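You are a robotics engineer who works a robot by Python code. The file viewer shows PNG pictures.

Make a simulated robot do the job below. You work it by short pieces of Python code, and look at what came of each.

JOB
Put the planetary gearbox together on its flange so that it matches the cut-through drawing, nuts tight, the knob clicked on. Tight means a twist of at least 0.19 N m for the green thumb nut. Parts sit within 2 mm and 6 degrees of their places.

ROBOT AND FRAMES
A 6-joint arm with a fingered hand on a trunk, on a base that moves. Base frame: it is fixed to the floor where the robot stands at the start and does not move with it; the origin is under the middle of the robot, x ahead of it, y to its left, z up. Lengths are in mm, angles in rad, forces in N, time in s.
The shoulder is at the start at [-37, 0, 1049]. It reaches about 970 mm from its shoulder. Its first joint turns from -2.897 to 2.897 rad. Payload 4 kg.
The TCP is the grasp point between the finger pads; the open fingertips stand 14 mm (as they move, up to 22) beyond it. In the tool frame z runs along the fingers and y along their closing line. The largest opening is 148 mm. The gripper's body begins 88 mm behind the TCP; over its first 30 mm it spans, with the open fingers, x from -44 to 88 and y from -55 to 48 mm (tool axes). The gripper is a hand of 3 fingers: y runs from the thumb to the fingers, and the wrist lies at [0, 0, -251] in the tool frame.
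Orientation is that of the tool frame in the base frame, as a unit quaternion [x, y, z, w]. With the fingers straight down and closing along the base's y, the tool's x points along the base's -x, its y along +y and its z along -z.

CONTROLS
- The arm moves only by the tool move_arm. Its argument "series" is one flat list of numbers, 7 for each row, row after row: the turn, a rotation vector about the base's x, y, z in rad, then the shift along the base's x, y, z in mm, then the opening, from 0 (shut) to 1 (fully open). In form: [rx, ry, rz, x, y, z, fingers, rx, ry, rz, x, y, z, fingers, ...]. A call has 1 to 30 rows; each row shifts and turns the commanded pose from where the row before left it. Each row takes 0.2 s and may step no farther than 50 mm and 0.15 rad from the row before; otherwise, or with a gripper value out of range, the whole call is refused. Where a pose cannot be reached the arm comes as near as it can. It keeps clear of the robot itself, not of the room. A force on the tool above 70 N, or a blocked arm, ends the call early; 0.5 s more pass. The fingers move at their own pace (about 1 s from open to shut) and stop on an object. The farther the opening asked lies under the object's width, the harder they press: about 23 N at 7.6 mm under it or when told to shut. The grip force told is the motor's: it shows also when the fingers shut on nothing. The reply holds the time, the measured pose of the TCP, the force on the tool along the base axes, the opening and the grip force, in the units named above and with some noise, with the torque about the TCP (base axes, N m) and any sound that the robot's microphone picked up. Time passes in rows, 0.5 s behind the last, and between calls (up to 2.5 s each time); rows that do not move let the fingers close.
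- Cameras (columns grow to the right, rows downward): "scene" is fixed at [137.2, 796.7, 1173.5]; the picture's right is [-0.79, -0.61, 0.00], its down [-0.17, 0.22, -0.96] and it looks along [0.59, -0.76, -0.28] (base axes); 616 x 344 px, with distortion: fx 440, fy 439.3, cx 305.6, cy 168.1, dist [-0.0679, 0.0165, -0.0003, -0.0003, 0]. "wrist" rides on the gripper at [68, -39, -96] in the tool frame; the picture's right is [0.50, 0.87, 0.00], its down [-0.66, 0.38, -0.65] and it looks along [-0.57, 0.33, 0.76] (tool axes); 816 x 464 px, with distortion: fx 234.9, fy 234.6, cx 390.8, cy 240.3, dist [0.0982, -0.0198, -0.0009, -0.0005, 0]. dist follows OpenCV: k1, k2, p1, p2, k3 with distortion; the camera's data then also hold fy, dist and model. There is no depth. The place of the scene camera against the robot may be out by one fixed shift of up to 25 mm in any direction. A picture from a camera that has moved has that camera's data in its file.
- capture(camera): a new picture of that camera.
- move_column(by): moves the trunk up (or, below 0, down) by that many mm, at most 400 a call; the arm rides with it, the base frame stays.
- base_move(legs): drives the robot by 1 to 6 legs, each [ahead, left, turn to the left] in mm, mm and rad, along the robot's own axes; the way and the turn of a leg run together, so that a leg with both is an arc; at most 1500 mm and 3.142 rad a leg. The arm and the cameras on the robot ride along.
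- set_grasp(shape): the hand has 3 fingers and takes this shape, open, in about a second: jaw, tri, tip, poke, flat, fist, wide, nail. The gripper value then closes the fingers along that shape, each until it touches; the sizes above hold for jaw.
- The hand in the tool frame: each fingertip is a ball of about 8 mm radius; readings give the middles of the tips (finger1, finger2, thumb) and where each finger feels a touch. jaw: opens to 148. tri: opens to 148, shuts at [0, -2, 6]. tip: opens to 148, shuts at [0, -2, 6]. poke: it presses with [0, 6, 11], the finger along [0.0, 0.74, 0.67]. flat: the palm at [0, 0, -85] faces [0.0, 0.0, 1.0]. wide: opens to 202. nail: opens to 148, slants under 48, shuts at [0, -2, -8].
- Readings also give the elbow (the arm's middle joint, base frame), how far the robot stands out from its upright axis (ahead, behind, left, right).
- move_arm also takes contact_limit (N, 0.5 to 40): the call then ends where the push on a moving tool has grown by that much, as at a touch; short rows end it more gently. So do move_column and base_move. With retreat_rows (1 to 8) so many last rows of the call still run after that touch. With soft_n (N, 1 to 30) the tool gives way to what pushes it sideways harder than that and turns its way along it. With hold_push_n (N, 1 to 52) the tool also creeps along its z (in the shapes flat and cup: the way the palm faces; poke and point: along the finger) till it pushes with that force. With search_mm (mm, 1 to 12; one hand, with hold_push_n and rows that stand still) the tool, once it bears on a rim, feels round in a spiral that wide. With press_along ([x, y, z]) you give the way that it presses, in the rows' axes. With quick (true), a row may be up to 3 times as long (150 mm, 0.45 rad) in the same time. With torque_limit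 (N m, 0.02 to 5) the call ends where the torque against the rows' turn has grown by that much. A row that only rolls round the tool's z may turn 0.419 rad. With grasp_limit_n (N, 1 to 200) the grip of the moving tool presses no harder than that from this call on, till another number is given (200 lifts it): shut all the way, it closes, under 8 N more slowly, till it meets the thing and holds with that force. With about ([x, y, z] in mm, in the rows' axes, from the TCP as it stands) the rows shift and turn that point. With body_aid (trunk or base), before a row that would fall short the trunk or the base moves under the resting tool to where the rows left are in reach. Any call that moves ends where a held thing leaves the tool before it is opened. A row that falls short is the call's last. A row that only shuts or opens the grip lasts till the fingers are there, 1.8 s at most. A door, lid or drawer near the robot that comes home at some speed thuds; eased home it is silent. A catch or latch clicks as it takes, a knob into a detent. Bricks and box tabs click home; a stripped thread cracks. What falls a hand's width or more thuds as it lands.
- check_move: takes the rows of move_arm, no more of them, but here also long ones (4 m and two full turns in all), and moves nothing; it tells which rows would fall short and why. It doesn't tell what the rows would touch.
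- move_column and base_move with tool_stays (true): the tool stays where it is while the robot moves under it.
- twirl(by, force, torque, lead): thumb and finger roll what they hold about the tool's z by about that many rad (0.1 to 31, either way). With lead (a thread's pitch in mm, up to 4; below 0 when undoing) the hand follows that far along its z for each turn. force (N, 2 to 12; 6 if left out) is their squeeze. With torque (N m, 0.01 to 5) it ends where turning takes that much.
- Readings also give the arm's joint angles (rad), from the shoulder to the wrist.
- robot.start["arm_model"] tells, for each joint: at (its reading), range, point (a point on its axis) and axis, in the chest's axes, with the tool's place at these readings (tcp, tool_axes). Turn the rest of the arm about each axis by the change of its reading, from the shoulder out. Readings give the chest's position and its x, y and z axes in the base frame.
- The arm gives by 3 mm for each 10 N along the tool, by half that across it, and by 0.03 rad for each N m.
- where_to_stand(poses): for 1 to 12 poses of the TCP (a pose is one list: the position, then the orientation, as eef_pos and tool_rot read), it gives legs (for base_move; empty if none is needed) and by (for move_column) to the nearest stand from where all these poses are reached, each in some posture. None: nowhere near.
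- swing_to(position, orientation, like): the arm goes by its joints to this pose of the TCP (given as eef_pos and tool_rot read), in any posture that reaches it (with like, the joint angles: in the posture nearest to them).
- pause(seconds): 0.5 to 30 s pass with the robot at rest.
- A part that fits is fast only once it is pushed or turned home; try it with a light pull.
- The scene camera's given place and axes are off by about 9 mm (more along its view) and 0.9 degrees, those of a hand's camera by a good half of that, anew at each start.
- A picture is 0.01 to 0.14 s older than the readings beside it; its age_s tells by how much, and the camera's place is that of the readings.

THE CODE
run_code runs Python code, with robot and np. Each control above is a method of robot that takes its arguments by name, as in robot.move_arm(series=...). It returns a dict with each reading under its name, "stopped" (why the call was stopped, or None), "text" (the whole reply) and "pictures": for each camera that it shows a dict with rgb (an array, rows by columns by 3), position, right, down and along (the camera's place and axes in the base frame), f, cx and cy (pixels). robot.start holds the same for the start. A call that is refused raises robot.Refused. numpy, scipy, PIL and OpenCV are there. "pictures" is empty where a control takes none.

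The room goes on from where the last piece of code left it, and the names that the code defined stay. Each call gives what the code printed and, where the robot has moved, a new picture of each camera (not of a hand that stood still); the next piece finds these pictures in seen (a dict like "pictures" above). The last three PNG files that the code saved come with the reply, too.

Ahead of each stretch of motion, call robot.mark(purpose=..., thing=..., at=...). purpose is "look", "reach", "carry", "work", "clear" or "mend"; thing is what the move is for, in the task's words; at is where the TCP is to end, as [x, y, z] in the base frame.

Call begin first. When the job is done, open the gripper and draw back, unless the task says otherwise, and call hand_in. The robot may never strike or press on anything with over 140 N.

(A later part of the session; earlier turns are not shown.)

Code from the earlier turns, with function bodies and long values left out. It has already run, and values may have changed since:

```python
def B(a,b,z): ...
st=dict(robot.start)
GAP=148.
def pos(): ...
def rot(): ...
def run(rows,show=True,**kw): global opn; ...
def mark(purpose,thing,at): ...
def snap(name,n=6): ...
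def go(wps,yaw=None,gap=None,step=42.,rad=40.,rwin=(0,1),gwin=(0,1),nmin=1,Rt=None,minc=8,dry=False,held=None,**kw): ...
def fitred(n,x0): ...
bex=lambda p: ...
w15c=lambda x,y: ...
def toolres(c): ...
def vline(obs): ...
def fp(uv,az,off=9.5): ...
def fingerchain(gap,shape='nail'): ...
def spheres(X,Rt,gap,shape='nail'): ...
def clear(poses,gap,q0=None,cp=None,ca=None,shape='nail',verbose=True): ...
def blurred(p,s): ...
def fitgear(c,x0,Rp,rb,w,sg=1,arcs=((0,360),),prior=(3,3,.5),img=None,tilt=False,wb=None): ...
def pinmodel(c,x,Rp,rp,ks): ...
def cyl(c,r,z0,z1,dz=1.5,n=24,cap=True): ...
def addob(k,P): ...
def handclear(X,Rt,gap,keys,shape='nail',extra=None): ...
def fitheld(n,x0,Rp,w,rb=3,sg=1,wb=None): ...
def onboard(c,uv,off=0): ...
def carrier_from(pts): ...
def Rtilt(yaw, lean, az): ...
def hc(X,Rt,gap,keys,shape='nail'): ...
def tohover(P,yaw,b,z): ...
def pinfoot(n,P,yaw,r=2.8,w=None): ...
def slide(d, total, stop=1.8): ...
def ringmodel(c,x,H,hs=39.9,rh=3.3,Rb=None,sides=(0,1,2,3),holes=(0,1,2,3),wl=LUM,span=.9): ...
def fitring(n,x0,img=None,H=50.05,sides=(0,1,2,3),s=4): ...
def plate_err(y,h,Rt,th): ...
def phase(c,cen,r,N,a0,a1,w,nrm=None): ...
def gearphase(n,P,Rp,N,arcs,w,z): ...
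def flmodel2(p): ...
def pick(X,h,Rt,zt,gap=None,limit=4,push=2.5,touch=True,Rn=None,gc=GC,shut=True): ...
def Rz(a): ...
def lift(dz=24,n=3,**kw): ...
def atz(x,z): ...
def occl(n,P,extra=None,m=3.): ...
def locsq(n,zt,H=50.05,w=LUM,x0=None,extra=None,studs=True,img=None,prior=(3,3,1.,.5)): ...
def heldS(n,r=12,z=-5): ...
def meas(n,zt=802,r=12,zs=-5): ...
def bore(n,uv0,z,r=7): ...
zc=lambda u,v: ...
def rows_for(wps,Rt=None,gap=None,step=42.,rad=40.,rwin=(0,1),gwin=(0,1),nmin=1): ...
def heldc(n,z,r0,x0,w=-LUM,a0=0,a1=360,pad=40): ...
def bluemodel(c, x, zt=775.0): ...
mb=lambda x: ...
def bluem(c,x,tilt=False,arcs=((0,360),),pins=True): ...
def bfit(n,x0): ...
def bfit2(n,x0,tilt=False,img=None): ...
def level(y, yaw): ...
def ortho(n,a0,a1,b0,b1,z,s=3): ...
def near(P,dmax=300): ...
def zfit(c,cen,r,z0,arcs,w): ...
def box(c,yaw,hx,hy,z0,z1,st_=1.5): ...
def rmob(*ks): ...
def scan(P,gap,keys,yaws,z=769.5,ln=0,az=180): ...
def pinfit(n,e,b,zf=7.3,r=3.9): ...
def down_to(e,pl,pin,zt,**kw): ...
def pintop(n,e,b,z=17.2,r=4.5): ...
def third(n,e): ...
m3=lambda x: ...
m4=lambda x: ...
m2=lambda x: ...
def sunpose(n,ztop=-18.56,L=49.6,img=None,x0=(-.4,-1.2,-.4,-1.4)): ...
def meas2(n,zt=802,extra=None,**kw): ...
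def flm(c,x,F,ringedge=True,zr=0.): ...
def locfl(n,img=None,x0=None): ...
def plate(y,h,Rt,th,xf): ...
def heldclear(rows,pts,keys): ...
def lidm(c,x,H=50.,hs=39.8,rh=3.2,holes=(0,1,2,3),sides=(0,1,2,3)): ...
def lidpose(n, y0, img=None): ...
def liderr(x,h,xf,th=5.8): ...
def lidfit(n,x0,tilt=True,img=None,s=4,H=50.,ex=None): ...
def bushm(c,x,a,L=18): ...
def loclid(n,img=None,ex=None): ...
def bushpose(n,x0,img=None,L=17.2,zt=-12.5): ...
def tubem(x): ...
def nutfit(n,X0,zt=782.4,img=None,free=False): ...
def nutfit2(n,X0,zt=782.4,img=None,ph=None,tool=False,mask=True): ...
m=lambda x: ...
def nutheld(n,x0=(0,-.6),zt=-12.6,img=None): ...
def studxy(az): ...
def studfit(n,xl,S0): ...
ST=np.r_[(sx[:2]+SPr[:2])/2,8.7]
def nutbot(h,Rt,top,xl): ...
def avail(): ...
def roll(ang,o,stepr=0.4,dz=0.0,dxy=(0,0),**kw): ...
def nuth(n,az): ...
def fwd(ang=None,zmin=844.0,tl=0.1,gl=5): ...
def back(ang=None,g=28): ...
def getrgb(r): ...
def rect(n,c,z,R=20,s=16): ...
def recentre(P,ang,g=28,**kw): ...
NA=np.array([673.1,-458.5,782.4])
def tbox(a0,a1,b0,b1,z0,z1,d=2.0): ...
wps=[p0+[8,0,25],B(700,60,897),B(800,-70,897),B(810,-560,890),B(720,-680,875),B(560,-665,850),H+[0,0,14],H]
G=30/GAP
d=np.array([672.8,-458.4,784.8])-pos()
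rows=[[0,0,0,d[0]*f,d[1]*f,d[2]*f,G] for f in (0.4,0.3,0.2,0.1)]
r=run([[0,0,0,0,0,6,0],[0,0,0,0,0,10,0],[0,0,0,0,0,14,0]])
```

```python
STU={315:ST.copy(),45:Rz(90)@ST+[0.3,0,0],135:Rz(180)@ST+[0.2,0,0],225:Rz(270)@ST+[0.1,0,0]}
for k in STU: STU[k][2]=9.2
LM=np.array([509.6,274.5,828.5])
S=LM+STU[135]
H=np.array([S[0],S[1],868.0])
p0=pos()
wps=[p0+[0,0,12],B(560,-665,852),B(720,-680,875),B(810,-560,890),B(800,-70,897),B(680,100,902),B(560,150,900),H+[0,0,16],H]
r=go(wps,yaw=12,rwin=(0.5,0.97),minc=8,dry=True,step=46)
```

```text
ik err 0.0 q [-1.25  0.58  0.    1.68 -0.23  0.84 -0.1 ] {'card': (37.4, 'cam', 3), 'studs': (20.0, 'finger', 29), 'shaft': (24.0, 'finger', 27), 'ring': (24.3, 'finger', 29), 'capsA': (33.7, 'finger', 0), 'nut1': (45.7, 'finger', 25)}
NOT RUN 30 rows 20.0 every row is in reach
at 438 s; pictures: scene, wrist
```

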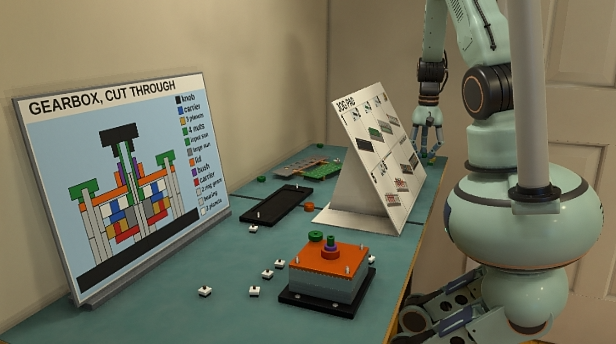

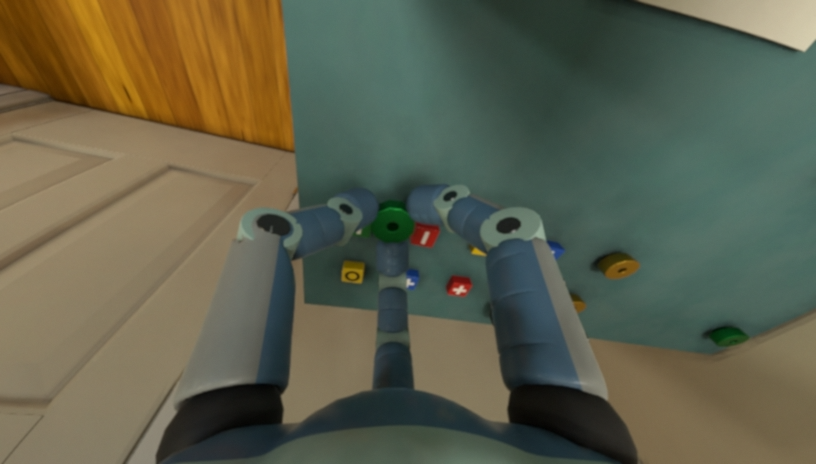

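```python
r=go(wps,yaw=12,rwin=(0.5,0.97),minc=8,step=46)
snap('w150')
def nuterr(n,az,zt=3.0):
    xl=loclid(n)[0]; top=nutheld(n,x0=(0,0),zt=zt)[0]
    S=xl[:3]+STU[az]
    nb=pos()+rot()@(top+[0,0,13.1])
    print('stud top',S.round(2),'nut bottom',nb.round(2),'move',(S-nb).round(2))
    return S-nb
e=nuterr('w150',135)
```

```text
ik err 0.0 q [-1.25  0.58  0.    1.68 -0.23  0.84 -0.1 ] {'card': (37.4, 'cam', 3), 'studs': (20.0, 'finger', 29), 'shaft': (24.0, 'finger', 27), 'ring': (24.3, 'finger', 29), 'capsA': (33.7, 'finger', 0), 'nut1': (45.7, 'finger', 25)}
t444.3 pos [459.8, 301.3, 868.3] T [525.  162.9 868.3] yaw 12.1 tilt [0.11 0.01] F [1.3, 0.8, -1.2] M [0.0, 0.0, 0.01] gap 20.5 grip 5.2 stop None
   > touch: [[10.9, 5.5, 6.5], [-10.7, 7.1, 6.5], [-1.0, -11.1, 6.3]]
   > joints allow a turn about the tool's z of: [2.967, -2.793]
fit [509.01 275.4  827.66  16.42] n [14, 18, 40, 33] med px 0.11
nut top in tool [-0.25  0.92  3.  ] tips [-0.3  0.7  6.5]
stud top [459.49 302.58 836.86] nut bottom [459.89 302.26 852.2 ] move [ -0.4    0.32 -15.34]
at 444 s; pictures: scene, wrist
```

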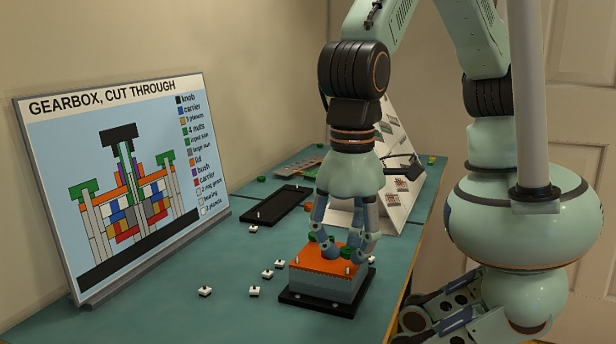

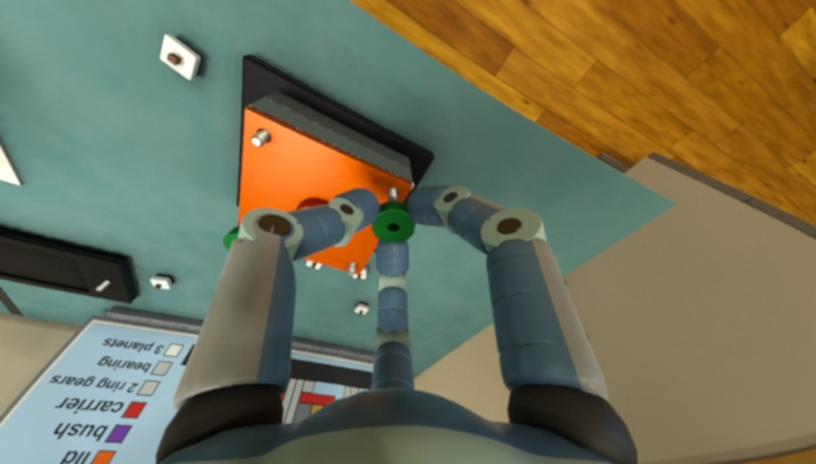

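```python
d=e+[0,0,2.5]
r=run([[0,0,0,d[0]*f,d[1]*f,d[2]*f,0] for f in (0.55,0.3,0.15)]+[[0,0,0,0,0,0,0]])
snap('w151'); e=nuterr('w151',135,zt=2.6)
```

```text
t445.4 pos [459.3, 301.7, 855.3] T [524.7 163.4 855.3] yaw 11.9 tilt [ 0.01 -0.11] F [-0.1, 0.3, -0.4] M [-0.03, -0.01, -0.02] gap 20.1 grip 4.7 stop None
   > touch: [[10.7, 5.8, 6.0], [-11.6, 7.6, 6.2], [-0.9, -11.7, 6.2]]
   > joints allow a turn about the tool's z of: [2.967, -2.793]
fit [509.35 275.26 827.36  16.37] n [15, 15, 40, 32] med px 0.11
nut top in tool [0.1  0.77 2.6 ] tips [0.1  0.93 6.43]
stud top [459.83 302.44 836.56] nut bottom [459.05 302.4  839.6 ] move [ 0.78  0.04 -3.04]
at 445 s; pictures: scene, wrist
```

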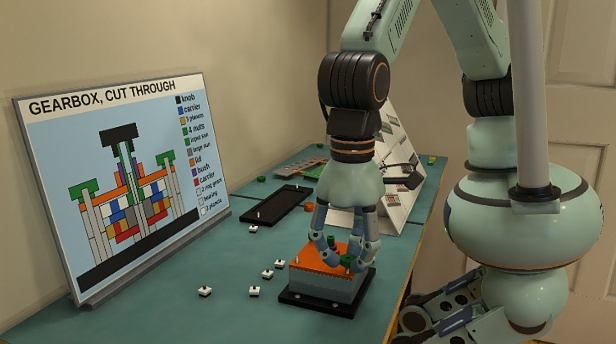

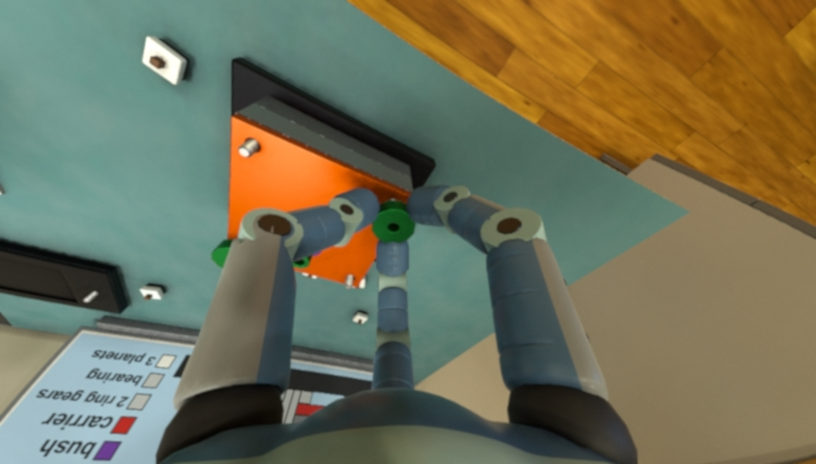

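```python
r=run([[0,0,0,0.6,0,-1.5,0]]+[[0,0,0,0,0,-1.5,0]]*6,contact_limit=2)
snap('w152'); e=nuterr('w152',135,zt=2.6); print(nuth('w152',135))
```

```text
t447.2 pos [459.9, 302.2, 848.1] T [525.4 163.7 848.1] yaw 11.9 tilt [ 0.01 -0.11] F [1.5, -0.1, 0.1] M [0.0, -0.01, -0.01] gap 19.6 grip 5.7 stop stopped in row 6: the force on the tool changed by as much as was asked; the commanded pose now lies on the row's line, as far along as the tool got
   > touch: [[11.9, 5.8, 6.4], [-10.8, 8.0, 5.9], [-0.4, -10.8, 6.2]]
   > joints allow a turn about the tool's z of: [2.967, -2.793]
   > stopped in row 6: the force on the tool changed by as much as was asked; the commanded pose now lies on the row's line, as far along as the tool got
fit [510.19 275.74 827.61  16.2 ] n [15, 14, 33, 33] med px 0.11
nut top in tool [0.34 0.77 2.6 ] tips [0.1  0.93 6.43]
stud top [460.67 302.92 836.81] nut bottom [459.41 302.85 832.4 ] move [1.26 0.07 4.41]
fit [510.19 275.74 827.61  16.2 ] n [15, 14, 33, 33] med px 0.11
nut [529.5 165.5 840.6] bore r 3.12 flat normal at 9.2 amp 0.09
nut [526.7 164.  844.6] bore r 3.00 flat normal at 9.1 amp 0.08
(np.float64(17.57), np.float64(9.2), array([ 0.32, -0.34]))
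at 447 s; pictures: scene, wrist
```

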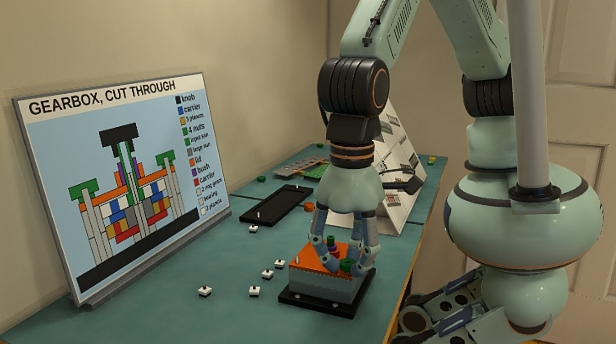

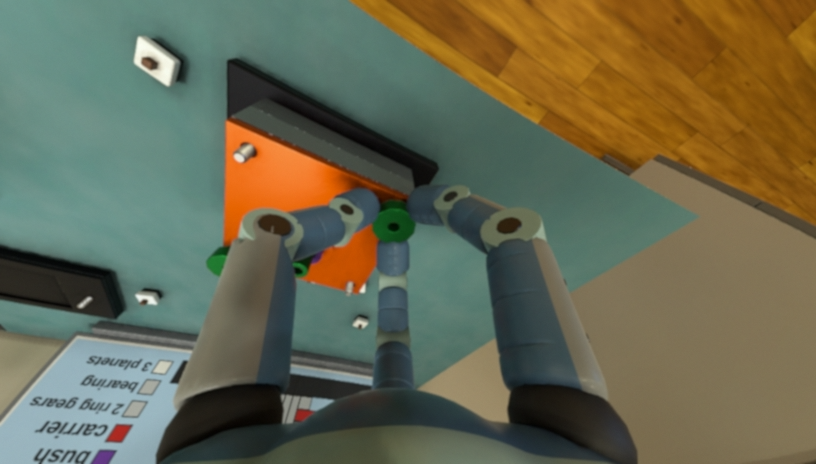

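```python
mark('work','green thumb nut 2: run it down its stud',[460.4,302.4,844])
n=9; ang=2.7
r=run([[0,0,-0.15,0.5,0,-0.8,0]]+[[0,0,-(ang-0.15)/8,0,0,-0.1,0]]*8,torque_limit=0.12)
snap('w153'); print(nuth('w153',135))
```

```text
t449.3 pos [459.0, 303.2, 846.6] T [524.8 164.9 846.6] yaw -142.8 tilt [-0.11  0.33] F [0.0, 3.9, 2.3] M [0.03, 0.0, 0.01] gap 20.1 grip 4.6 stop None
   > touch: [[11.3, 6.0, 5.2], [-9.3, 5.9, 5.0], [0.3, -12.0, 5.6]]
   > joints allow a turn about the tool's z of: [0.349, -5.585]
fit [508.78 275.23 827.2   15.89] n [35, 35, 23, 7] med px 0.10
nut [523.3 161.8 840.2] bore r 3.18 flat normal at 2.6 amp 0.12
nut [525.2 164.2 844.2] bore r 3.07 flat normal at 2.7 amp 0.12
(np.float64(16.5), np.float64(2.6), array([ 0.41, -0.17]))
at 449 s; pictures: scene, wrist
```

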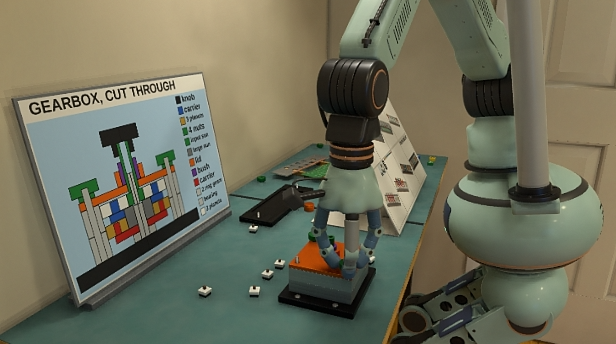

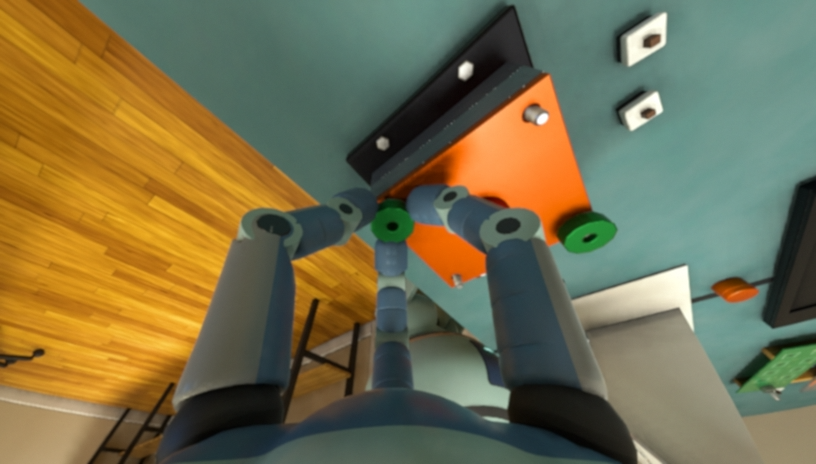

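```python
def back(ang=None,g=28,d=(0,0,0)):
    if ang is None: ang=min(5.4,-avail()[1]-0.15)
    n=int(np.ceil(ang/0.416))
    return run([[0,0,0,0,0,0,g/GAP]]+[[0,0,ang/n,d[0]/n,d[1]/n,d[2]/n,g/GAP]]*n,torque_limit=0.12)
back(d=(-0.4,0.6,0))
if not st['stopped']: fwd(gl=6,tl=0.09)
if not st['stopped']: back()
if not st['stopped']: fwd(gl=6,tl=0.09)
snap('w154'); print(nuth('w154',135))
```

```text
t453.2 pos [460.5, 301.0, 847.4] T [525.6 162.4 847.4] yaw 167.0 tilt [ 0.11 -0.01] F [-0.2, 0.1, 0.5] M [0.0, -0.04, 0.02] gap 27.1 grip 0.0 stop None
   > joints allow a turn about the tool's z of: [5.76, -0.175]
t456.9 pos [461.5, 302.1, 846.4] T [526.9 163.2 846.4] yaw -142.9 tilt [-0.15  0.07] F [1.5, 2.8, 0.8] M [0.07, -0.02, 0.03] gap 20.1 grip 6.3 stop None
   > touch: [[11.5, 4.5, 5.4], [-10.2, 5.7, 6.5], [-0.5, -13.2, 6.1]]
   > joints allow a turn about the tool's z of: [0.349, -5.585]
t460.6 pos [460.9, 301.4, 844.7] T [526.1 162.7 844.7] yaw 167.0 tilt [0.04 0.34] F [1.5, 0.8, 0.0] M [0.03, 0.02, 0.01] gap 26.4 grip 0.0 stop None
   > joints allow a turn about the tool's z of: [5.76, -0.175]
t464.3 pos [460.8, 302.3, 844.8] T [526.3 163.6 844.8] yaw -143.3 tilt [-0.18  0.18] F [0.9, 3.1, 0.2] M [0.05, 0.01, 0.07] gap 17.9 grip 6.1 stop None
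   > touch: [[11.4, 5.1, 4.9], [-10.2, 6.3, 4.9], [0.5, -13.1, 6.4]]
   > joints allow a turn about the tool's z of: [0.349, -5.585]
fit [509.76 275.03 827.69  16.15] n [35, 34, 23, 6] med px 0.10
nut [524.9 162.3 840.7] bore r 3.10 flat normal at 3.3 amp 0.09
nut [526.8 164.7 844.7] bore r 2.99 flat normal at 2.3 amp 0.08
(np.float64(14.89), np.float64(3.3), array([ 0.33, -0.14]))
at 464 s; pictures: scene, wrist
```

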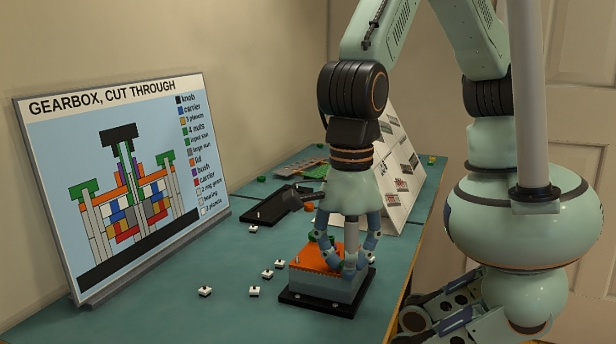

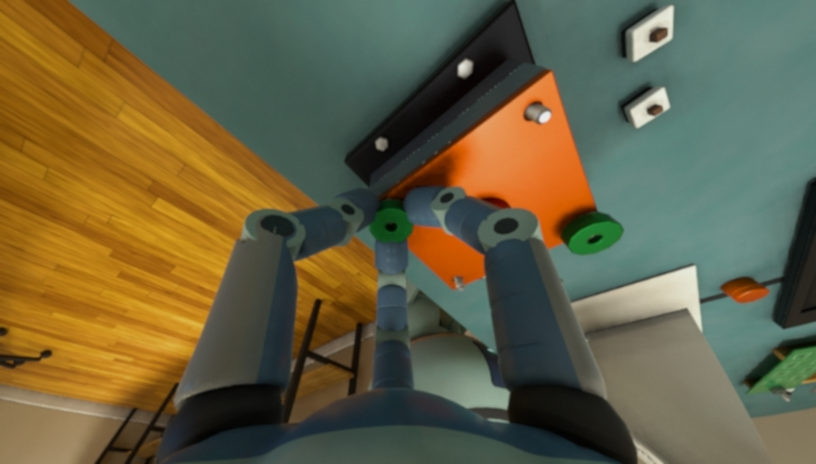

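```python
back(d=(0.3,1.1,0))
if not st['stopped']: fwd(gl=6,tl=0.09)
if not st['stopped']: back()
if not st['stopped']: fwd(gl=6,tl=0.09)
snap('w155'); print(nuth('w155',135))
```

```text
t468.1 pos [460.8, 302.6, 844.9] T [526.4 163.9 844.9] yaw 166.8 tilt [-0.14 -0.21] F [-0.4, -1.0, 2.6] M [-0.06, -0.05, 0.0] gap 25.9 grip 0.0 stop None
   > joints allow a turn about the tool's z of: [5.76, -0.175]
t471.8 pos [459.9, 303.2, 844.6] T [525.7 164.7 844.6] yaw -142.8 tilt [-0.4   0.11] F [-3.4, -3.0, 18.6] M [0.01, 0.09, 0.03] gap 15.1 grip 6.4 stop None
   > joints allow a turn about the tool's z of: [0.349, -5.585]
t474.9 pos [454.6, 305.1, 845.4] T [521.1 168.  845.4] yaw -7.3 tilt [-0.11  0.12] F [-4.2, 0.4, 0.8] M [0.0, -0.11, -0.11] gap 28.2 grip 0.1 stop stopped in row 9: the torque grew by the amount asked; the commanded pose is now the measured one
   > touch: [-, [-17.9, 10.8, 14.3], [-4.0, -24.5, 15.3]]
   > joints allow a turn about the tool's z of: [2.793, -3.142]
   > stopped in row 9: the torque grew by the amount asked; the commanded pose is now the measured one
fit [508.51 276.55 828.8   16.53] n [22, 21, 6] med px 0.10
nut [525.9 164.7 841.8] bore r 3.05 flat normal at 2.7 amp 0.09
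nut [522.7 164.4 845.8] bore r 2.94 flat normal at 2.8 amp 0.08
(np.float64(14.35), np.float64(2.7), array([ 0.34, -0.88]))
at 475 s; pictures: scene, wrist
```

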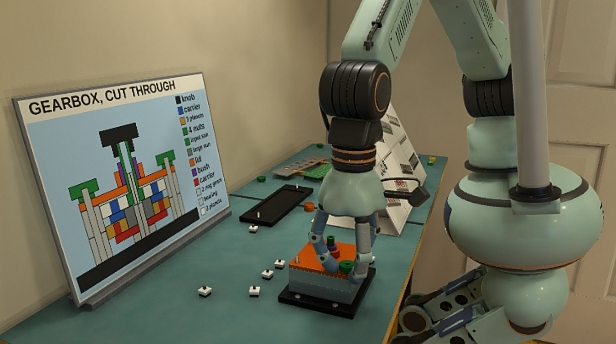

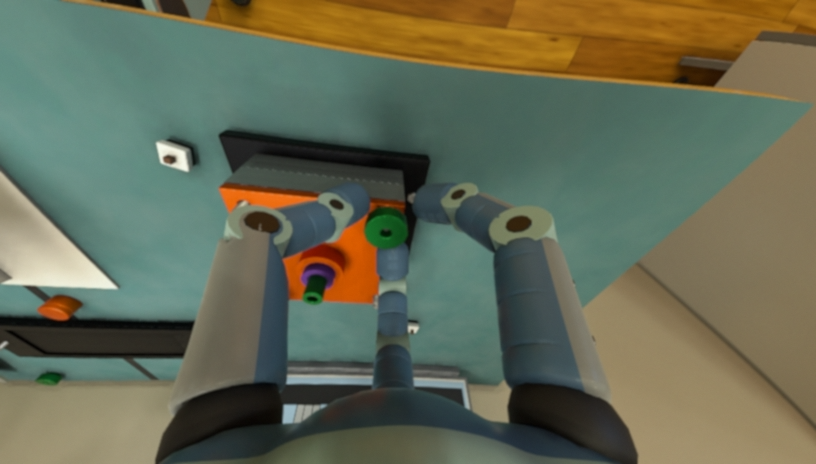

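```python
G=28/GAP
xl=loclid('w155')[0]
S=xl[:3]+STU[135]; nf=nutfit2('w155',S[:2],zt=xl[2]+14)[0]
print(S,nf,pos())
d=np.array([nf[0],nf[1]])-pos()[:2]; print(d)
r=run([[0,0,0,d[0]*0.3,d[1]*0.3,1.6,G],[0,0,0.1,d[0]*0.7,d[1]*0.7,0,G]]+[[0,0,0.41,0,0,0,G]]*7,torque_limit=0.25)
snap('w156'); print(nuth('w156',135)); xl=loclid('w156')[0]; print(pos()-xl[:3]-STU[135]*[1,1,0])
```

```text
fit [508.51 276.55 828.8   16.53] n [22, 21, 6] med px 0.10
nut [525.1 164.6 842.8] bore r 3.03 flat normal at 2.7 amp 0.09
[458.99 303.73 838.  ] [459.38 302.94 842.8 ] [454.6 305.1 845.4]
[ 4.78 -2.16]
t478.4 pos [454.5, 305.2, 845.7] T [521.  168.1 845.7] yaw -7.5 tilt [-0.22  0.13] F [-2.3, 1.1, 0.6] M [0.02, -0.04, -0.06] gap 28.3 grip 0.1 stop stopped in row 2: the torque grew by the amount asked; the commanded pose is now the measured one
   > touch: [-, [-17.9, 11.1, 13.9], -]
   > joints allow a turn about the tool's z of: [2.618, -3.142]
   > stopped in row 2: the torque grew by the amount asked; the commanded pose is now the measured one
fit [508.76 276.38 828.66  16.41] n [21, 21, 6] med px 0.10
nut [526.  164.6 841.7] bore r 3.09 flat normal at 3.9 amp 0.09
nut [522.7 164.4 845.7] bore r 2.97 flat normal at 3.9 amp 0.08
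(np.float64(14.21), np.float64(3.9), array([ 0.25, -0.66]))
fit [508.76 276.38 828.66  16.41] n [21, 21, 6] med px 0.10
[-4.74  1.65 17.04]
at 479 s; pictures: scene, wrist
```

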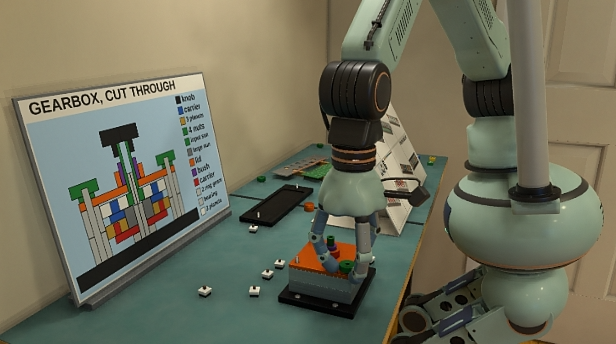

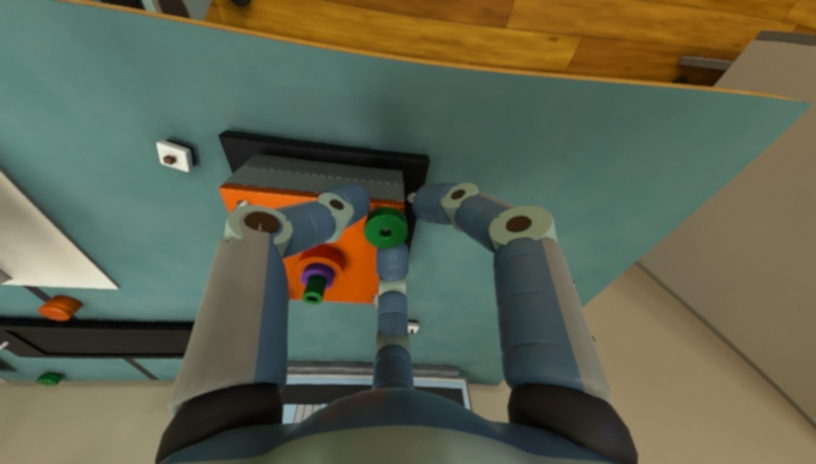

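```python
r=run([[0,0,0,0,0,4,G],[0,0,0,4.7,-1.9,0,G],[0,0,0,0,0,0,G]],contact_limit=8)
snap('w157'); print(nuth('w157',135)); xl=loclid('w157')[0]; print(pos()-xl[:3]-STU[135]*[1,1,0])
```

```text
t479.9 pos [460.6, 301.4, 848.3] T [525.8 162.8 848.3] yaw -7.3 tilt [-0.11  0.12] F [0.3, 0.5, 0.6] M [0.0, -0.02, -0.01] gap 27.9 grip 0.0 stop None
   > joints allow a turn about the tool's z of: [2.793, -3.142]
fit [508.83 275.8  828.65  16.63] n [20, 0, 30, 7] med px 0.10
nut [525.9 163.5 841.7] bore r 3.10 flat normal at 3.0 amp 0.10
nut [523.  163.1 845.7] bore r 2.99 flat normal at 3.0 amp 0.10
(np.float64(14.27), np.float64(3.0), array([ 0.55, -1.25]))
fit [508.83 275.8  828.65  16.63] n [20, 0, 30, 7] med px 0.10
[ 1.29 -1.58 19.65]
at 480 s; pictures: scene, wrist
```

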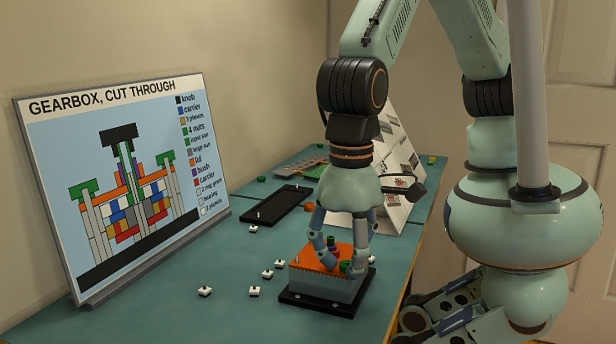

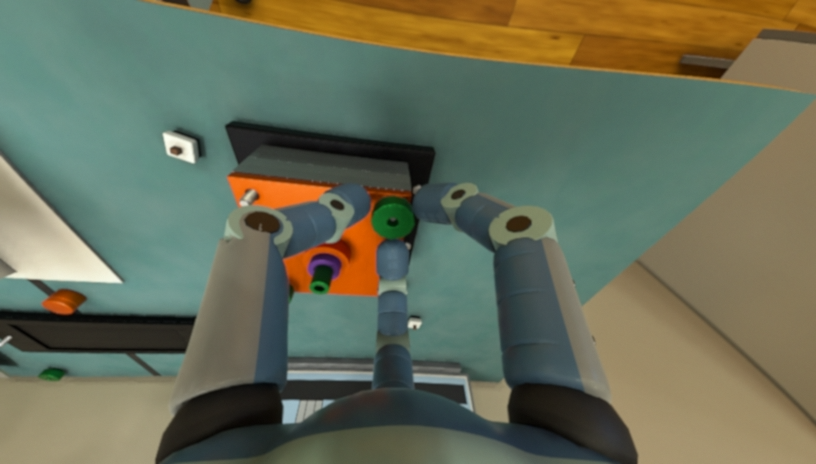

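```python
n=8; ang=-avail()[1]-0.2
r=run([[0,0,ang/n,-0.4/n,0.8/n,-1.8/n,G]]*n,torque_limit=0.15)
if not st['stopped']: fwd(gl=6,tl=0.1,zmin=845.6)
snap('w158'); print(nuth('w158',135)); xl=loclid('w158')[0]; print(pos()-xl[:3]-STU[135]*[1,1,0])
```

```text
t482.0 pos [457.9, 303.8, 846.1] T [523.9 165.8 846.1] yaw 161.2 tilt [ 0.23 -0.04] F [0.1, 0.4, 0.4] M [-0.02, -0.02, -0.01] gap 27.9 grip 0.0 stop None
   > joints allow a turn about the tool's z of: [5.585, -0.175]
t485.7 pos [459.1, 302.3, 844.4] T [524.6 164.  844.4] yaw -144.4 tilt [0.11 0.4 ] F [0.7, 1.6, -0.1] M [-0.02, 0.01, 0.05] gap 19.7 grip 3.7 stop None
   > touch: [[11.4, 6.0, 5.7], [-9.7, 7.1, 4.9], [0.4, -11.2, 5.6]]
   > joints allow a turn about the tool's z of: [0.349, -5.585]
fit [509.47 274.49 827.33  16.06] n [35, 34, 23, 5] med px 0.10
nut [525.3 163.1 840.3] bore r 3.23 flat normal at 29.4 amp 0.06
nut [527.2 165.5 844.3] bore r 3.12 flat normal at 28.8 amp 0.06
(np.float64(12.9), np.float64(29.4), array([ 0.25, -0.11]))
fit [509.47 274.49 827.33  16.06] n [35, 34, 23, 5] med px 0.10
[-0.85  0.64 17.07]
at 486 s; pictures: scene, wrist
```

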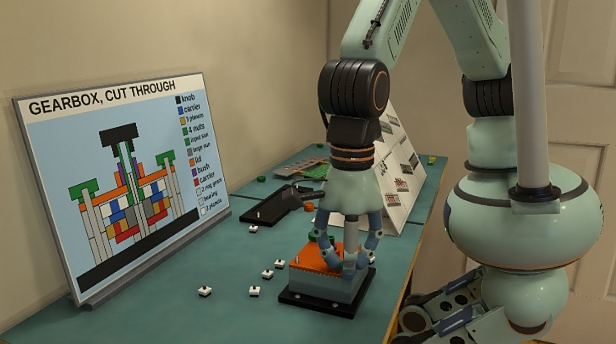

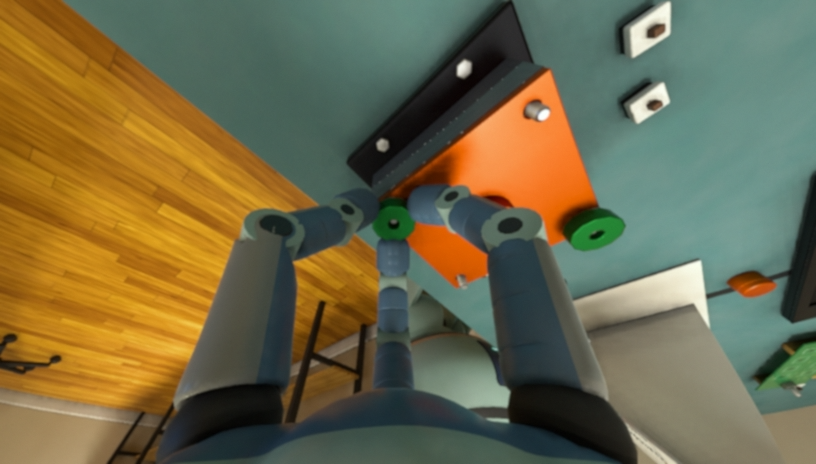

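```python
mark('work','green thumb nut 2: tighten',[459.7,302.4,844.5])
ang=4.1; n=10
r=run([[0,0,0,0.3,0.3,1.3,G]]+[[0,0,ang/n,0,0,0,G]]*n,torque_limit=0.15)
snap('w159'); xl=loclid('w159')[0]; print(nuth('w159',135), pos()-xl[:3]-STU[135]*[1,1,0])
```

```text
t488.4 pos [460.0, 302.5, 848.1] T [525.6 164.  848.1] yaw 90.5 tilt [-0.16 -0.16] F [1.1, -0.4, 1.2] M [0.01, 0.0, 0.0] gap 27.0 grip 0.0 stop None
   > joints allow a turn about the tool's z of: [4.363, -1.396]
fit [509.59 274.55 827.72  16.07] n [29, 11, 30] med px 0.07
fit [509.59 274.55 827.72  16.07] n [29, 11, 30] med px 0.07
nut [525.5 163.3 840.7] bore r 3.17 flat normal at 2.1 amp 0.11
nut [526.3 160.4 844.7] bore r 3.06 flat normal at 2.1 amp 0.10
(np.float64(12.88), np.float64(2.1), array([0.24, 0.15])) [-0.07  0.78 20.38]
at 488 s; pictures: scene, wrist
```

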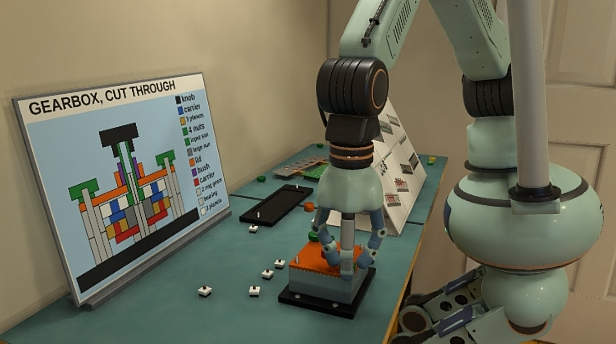

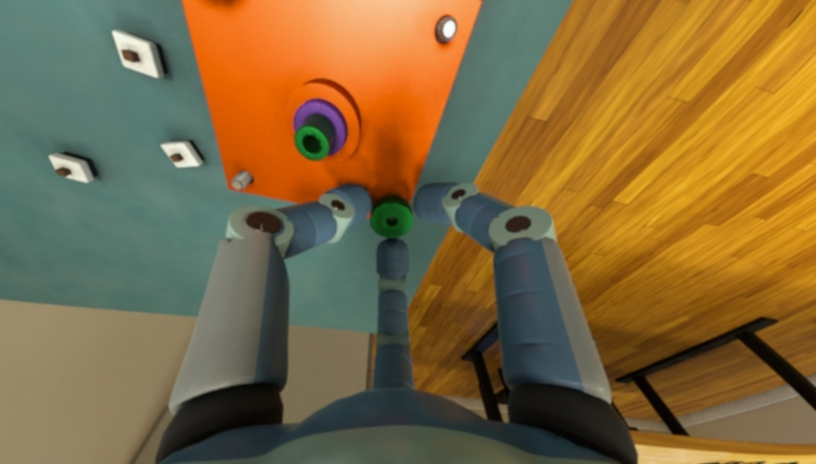

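```python
r=run([[0,0,0,0.1,-0.5,-2.2,G],[0,0,0,0,0,-1.2,G],[0,0,0,0,0,0,0]],grasp_limit_n=10)
snap('w160'); xl=loclid('w160')[0]; print(pos()-xl[:3]-STU[135]*[1,1,0])
```

```text
t489.8 pos [460.3, 302.2, 844.6] T [525.8 163.6 844.6] yaw 90.5 tilt [ 0.   -0.16] F [0.6, 0.2, 0.7] M [0.0, -0.02, 0.0] gap 15.6 grip 6.8 stop None
   > touch: [[9.8, 5.7, 6.6], [-10.5, 5.2, 4.5], [-0.3, -11.5, 6.1]]
   > joints allow a turn about the tool's z of: [4.363, -1.396]
fit [509.41 274.59 828.43  16.14] n [28, 14, 30] med px 0.03
[ 0.41  0.44 16.17]
at 490 s; pictures: scene, wrist
```

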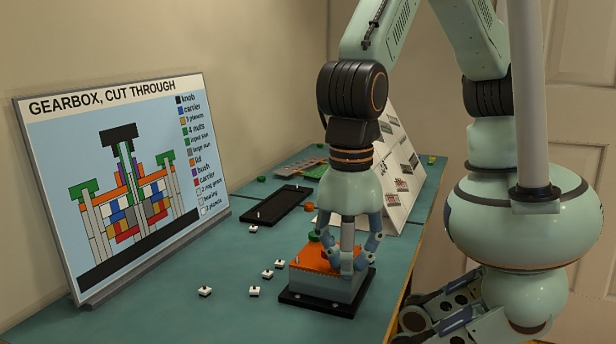

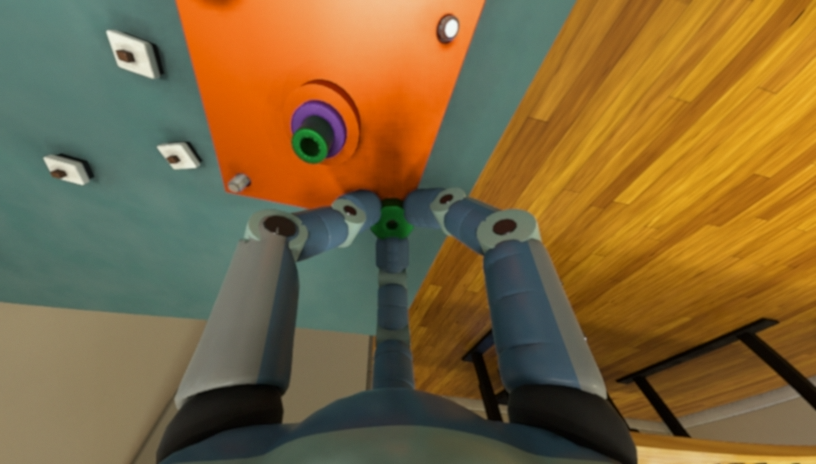

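```python
r=roll(3.6,0,0.125,torque_limit=0.11)
print(r['text'])
```

```text
t496.0 pos [460.3, 302.3, 843.9] T [525.8 163.7 843.9] yaw -97.9 tilt [0.01 0.16] F [1.3, -0.3, 0.7] M [-0.01, -0.02, 0.08] gap 13.7 grip 10.1 stop stopped in row 27: the torque grew by the amount asked; the commanded pose is now the measured one
   > touch: [[11.3, 6.1, 5.7], [-10.4, 6.8, 4.4], [-0.2, -12.0, 5.6]]
   > joints allow a turn about the tool's z of: [1.047, -4.712]
   > stopped in row 27: the torque grew by the amount asked; the commanded pose is now the measured one
time: 496.0
eef_pos: [460.3, 302.3, 843.9]
tool_rot: [0.754, 0.657, 0.001, -0.001]
contact_force: [1.3, -0.3, 0.7]
wrist_torque: [-0.01, -0.02, 0.08]
finger_gap: 13.7
grasp_force: 10.1
shape: tip
fingertips: [[14.2, 6.6, 4.4], [-12.5, 8.3, 5.2], [0.3, -14.2, 5.9]]
touch: [[11.3, 6.1, 5.7], [-10.4, 6.8, 4.4], [-0.2, -12.0, 5.6]]
joint angles: [-1.237, 0.623, 0.0, 1.682, -0.239, 0.789, 1.82]
elbow: [480.7, 32.0, 1311.4]
joints allow a turn about the tool's z of: [1.047, -4.712]
trunk travel left (down, up): [-200.0, 117.0]
robot x, y, heading: [456.6, -222.1, 0.282]
stands out: [260.0, 309.0, 610.0, 260.0]
chest position: [393.8, -238.9, 1053.4]
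chest axes: [[0.945, 0.2737, -0.1789], [-0.2782, 0.9605, 0.0], [0.1719, 0.0498, 0.9839]]
stopped in row 27: the torque grew by the amount asked; the commanded pose is now the measured one
at 496 s; pictures: scene, wrist
```

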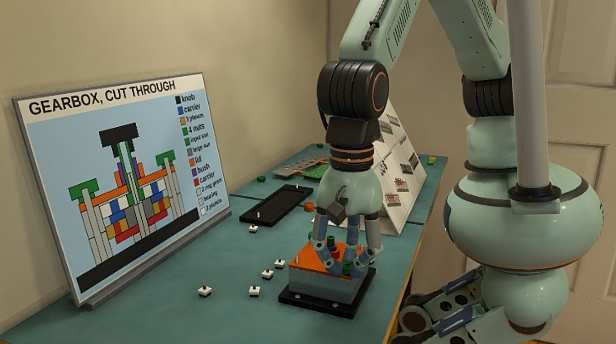

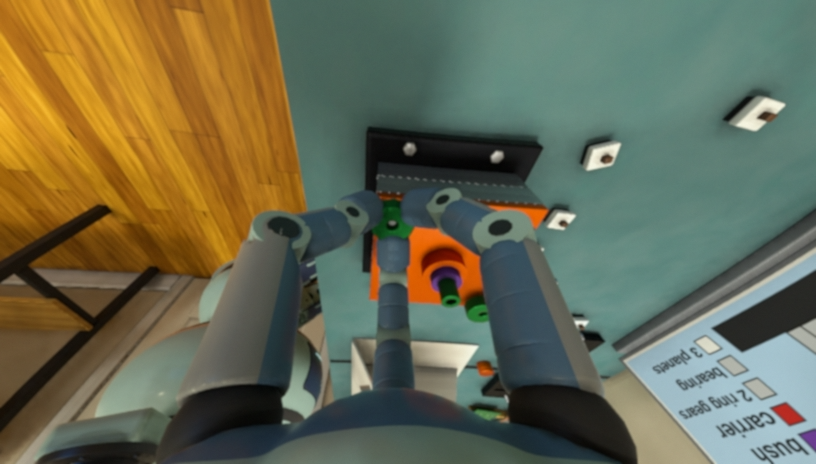

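```python
r=roll(0.95,0,0.04,torque_limit=0.15)
print(r['text'])
```

```text
t502.9 pos [459.3, 303.3, 844.3] T [525.1 165.  844.3] yaw -152.2 tilt [ 0.14 -0.08] F [-0.8, -2.6, -0.2] M [0.02, -0.04, 0.14] gap 14.0 grip 10.0 stop None
   > touch: [[12.0, 5.9, 5.4], [-9.9, 6.5, 5.1], [-0.7, -11.9, 5.8]]
   > joints allow a turn about the tool's z of: [0.175, -5.76]
time: 502.9
eef_pos: [459.3, 303.3, 844.3]
tool_rot: [0.971, 0.24, 0.001, 0.001]
contact_force: [-0.8, -2.6, -0.2]
wrist_torque: [0.02, -0.04, 0.14]
finger_gap: 14.0
grasp_force: 10.0
shape: tip
fingertips: [[13.9, 6.9, 5.9], [-12.5, 8.3, 5.2], [0.3, -14.2, 5.9]]
touch: [[12.0, 5.9, 5.4], [-9.9, 6.5, 5.1], [-0.7, -11.9, 5.8]]
joint angles: [-1.239, 0.623, 0.0, 1.682, -0.244, 0.792, 2.775]
elbow: [482.6, 32.2, 1312.0]
joints allow a turn about the tool's z of: [0.175, -5.76]
trunk travel left (down, up): [-200.0, 117.0]
robot x, y, heading: [456.6, -222.1, 0.282]
stands out: [260.0, 309.0, 577.0, 260.0]
chest position: [393.7, -239.2, 1053.4]
chest axes: [[0.945, 0.2737, -0.1788], [-0.2782, 0.9605, 0.0002], [0.1718, 0.0495, 0.9839]]
at 503 s; pictures: scene, wrist
```

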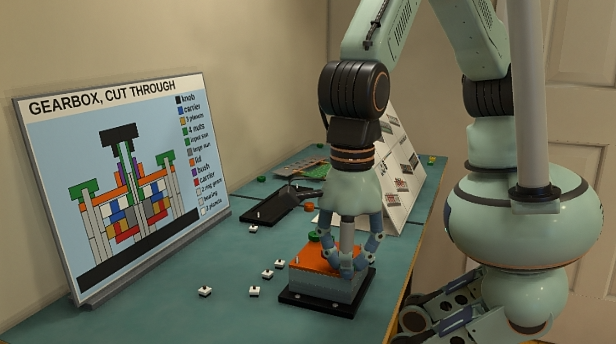

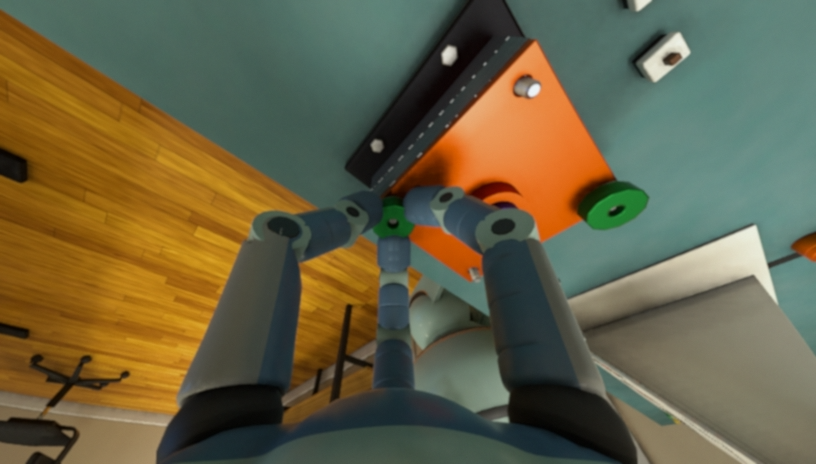

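```python
n=5; ang=np.radians(120)
r=run([[0,0,0,0.3,-0.3,1.2,G]]+[[0,0,ang/n,0,0,0,G]]*n,torque_limit=0.15)
snap('w161'); xl=loclid('w161')[0]; print(nuth('w161',135), pos()-xl[:3]-STU[135]*[1,1,0])
```

```text
t504.6 pos [461.2, 301.5, 845.0] T [526.4 162.7 845. ] yaw -32.3 tilt [-0.14 -0.08] F [0.9, -0.3, -0.7] M [-0.02, 0.03, -0.02] gap 29.0 grip 0.1 stop None
   > joints allow a turn about the tool's z of: [2.269, -3.665]
fit [510.39 274.74 828.01  16.11] n [14, 27, 4, 15] med px 0.12
fit [510.39 274.74 828.01  16.11] n [14, 27, 4, 15] med px 0.12
nut [525.9 163.1 841. ] bore r 3.37 flat normal at 10.8 amp 0.10
nut [524.6 163.2 845. ] bore r 1.68 flat normal at 16.0 amp 0.02
(np.float64(12.78), np.float64(10.8), array([ 0.03, -0.16])) [ 0.33 -0.41 16.99]
at 505 s; pictures: scene, wrist
```

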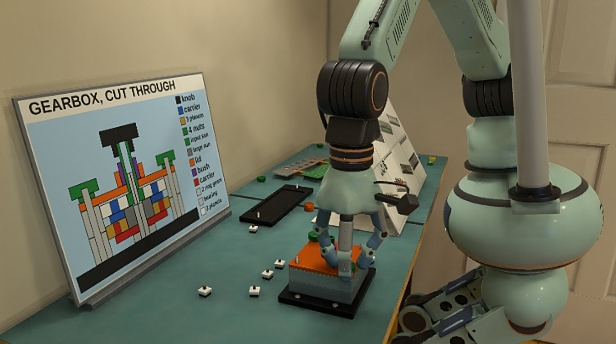

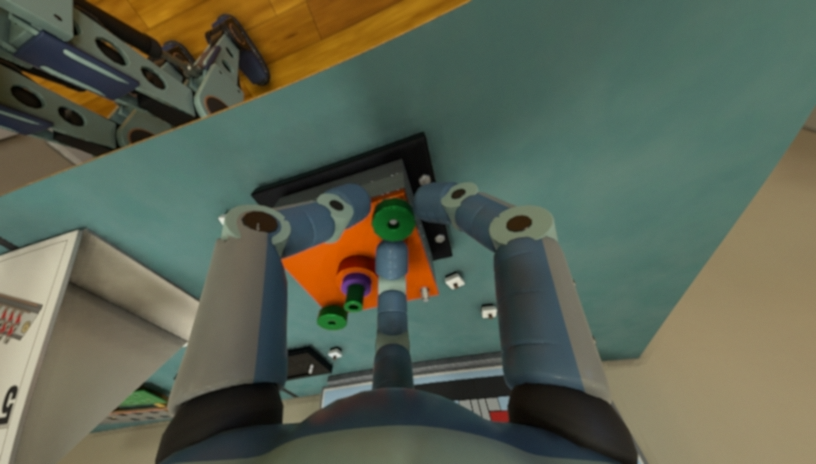

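```python
r=run([[0,0,0,-0.3,0.3,-0.6,0],[0,0,0,0,0,0,0]],grasp_limit_n=11)
print(r['text'].split('joint angles')[0])
r=roll(1.8,0,0.06,torque_limit=0.23)
print(r['text'])
```

```text
t505.7 pos [461.0, 302.0, 844.7] T [526.4 163.2 844.7] yaw -32.5 tilt [-0.14 -0.08] F [1.4, 0.6, 0.1] M [0.04, -0.03, 0.01] gap 21.9 grip 7.7 stop None
   > touch: [[10.0, 6.7, 4.7], [-10.2, 5.4, 4.6], [-0.4, -11.8, 4.6]]
   > joints allow a turn about the tool's z of: [2.269, -3.665]
time: 505.7
eef_pos: [461.0, 302.0, 844.7]
tool_rot: [0.28, 0.96, -0.001, -0.001]
contact_force: [1.4, 0.6, 0.1]
wrist_torque: [0.04, -0.03, 0.01]
finger_gap: 21.9
grasp_force: 7.7
shape: tip
fingertips: [[14.4, 8.2, 4.6], [-13.8, 9.5, 5.1], [-0.4, -17.4, 5.1]]
touch: [[10.0, 6.7, 4.7], [-10.2, 5.4, 4.6], [-0.4, -11.8, 4.6]]

t515.4 pos [460.7, 302.3, 845.1] T [526.2 163.6 845.1] yaw -128.8 tilt [ 0.2  -0.16] F [1.2, 0.8, 0.3] M [-0.02, 0.0, 0.28] gap 20.8 grip 10.5 stop stopped in row 29: the torque grew by the amount asked; the commanded pose is now the measured one
   > touch: [[9.6, 7.0, 4.8], [-11.5, 6.1, 6.0], [0.6, -13.4, 5.3]]
   > joints allow a turn about the tool's z of: [0.524, -5.236]
   > stopped in row 29: the torque grew by the amount asked; the commanded pose is now the measured one
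time: 515.4
eef_pos: [460.7, 302.3, 845.1]
tool_rot: [0.902, 0.432, 0.001, 0.002]
contact_force: [1.2, 0.8, 0.3]
wrist_torque: [-0.02, 0.0, 0.28]
finger_gap: 20.8
grasp_force: 10.5
shape: tip
fingertips: [[14.4, 8.2, 4.6], [-15.0, 9.1, 6.0], [-0.4, -17.4, 5.1]]
touch: [[9.6, 7.0, 4.8], [-11.5, 6.1, 6.0], [0.6, -13.4, 5.3]]
joint angles: [-1.237, 0.623, 0.0, 1.679, -0.243, 0.796, 2.367]
elbow: [482.0, 32.8, 1311.4]
joints allow a turn about the tool's z of: [0.524, -5.236]
trunk travel left (down, up): [-200.0, 117.0]
robot x, y, heading: [456.6, -222.1, 0.282]
stands out: [260.0, 309.0, 603.0, 260.0]
chest position: [393.7, -238.9, 1053.4]
chest axes: [[0.945, 0.2737, -0.1789], [-0.2782, 0.9605, 0.0], [0.1718, 0.0498, 0.9839]]
stopped in row 29: the torque grew by the amount asked; the commanded pose is now the measured one
at 515 s; pictures: scene, wrist
```

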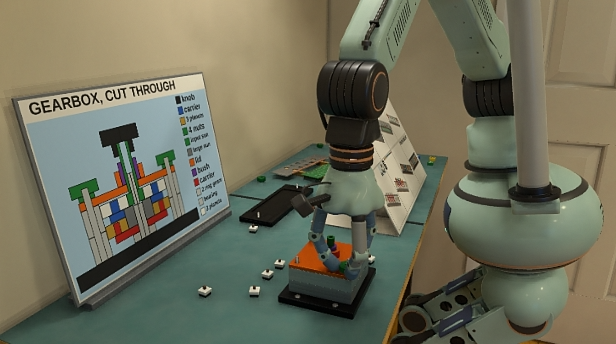

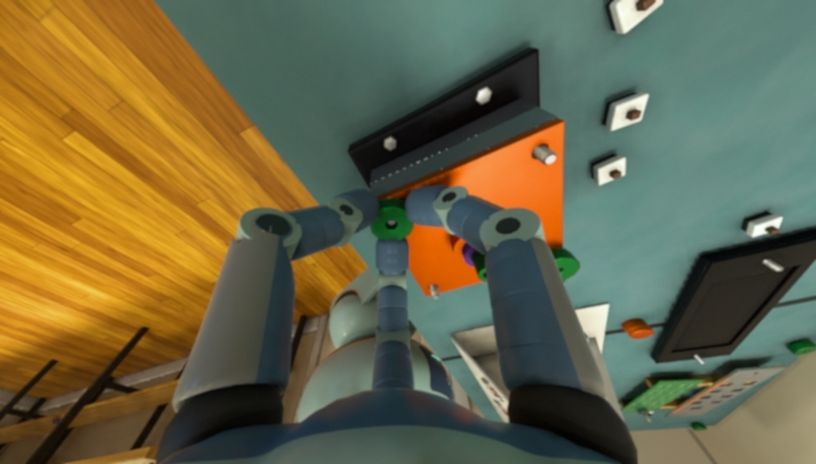

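```python
mark('clear','green thumb nut 2',[460.7,302.3,870])
r=run([[0,0,0,0,0,0.8,30/GAP]])
addob('nut2',cyl(np.array([460.1,301.9]),12.5,829,842)); 
N1=np.array([559.4,247.4])
p0=pos()
mark('reach','green thumb nut 1: check its twist',[N1[0],N1[1],844.5])
wps=[p0+[0,0,22],np.array([485,288,888]),np.array([535,260,888]),np.array([N1[0],N1[1],872]),np.array([N1[0],N1[1],860])]
r=go(wps,yaw=-27,gap=30,rwin=(0.12,0.9),minc=2.5,step=25,rad=15)
snap('w162'); xl=loclid('w162')[0]; print(nutfit2('w162',N1,zt=xl[2]+12.7)[:2], pos()-xl[:3]-STU[315]*[1,1,0])
```

```text
t516.5 pos [460.0, 303.1, 846.1] T [525.7 164.6 846.1] yaw -129.3 tilt [ 0.25 -0.26] F [0.5, -0.1, 0.1] M [0.02, 0.02, 0.01] gap 29.9 grip 0.0 stop None
   > joints allow a turn about the tool's z of: [0.524, -5.236]
ik err 0.0 q [-1.04  0.49  0.    1.82 -0.23  0.75  0.38] {'studs': (11.1, 'finger', 0), 'shaft': (13.8, 'finger', 6), 'ring': (5.8, 'finger', 0), 'nut1': (7.7, 'finger', 17), 'nut2': (1.3, 'finger', 0)}
NOT RUN 18 rows 1.3 every row is in reach
Traceback (most recent call last):
  File "code249", line 8, in <module>
    r=go(wps,yaw=-27,gap=30,rwin=(0.12,0.9),minc=2.5,step=25,rad=15)
  File "code34", line 58, in go
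    if not dry: raise Exception('path check')
                ^^^^^^^^^^^^^^^^^^^^^^^^^^^^^
Exception: path check
at 517 s; pictures: scene, wrist
```

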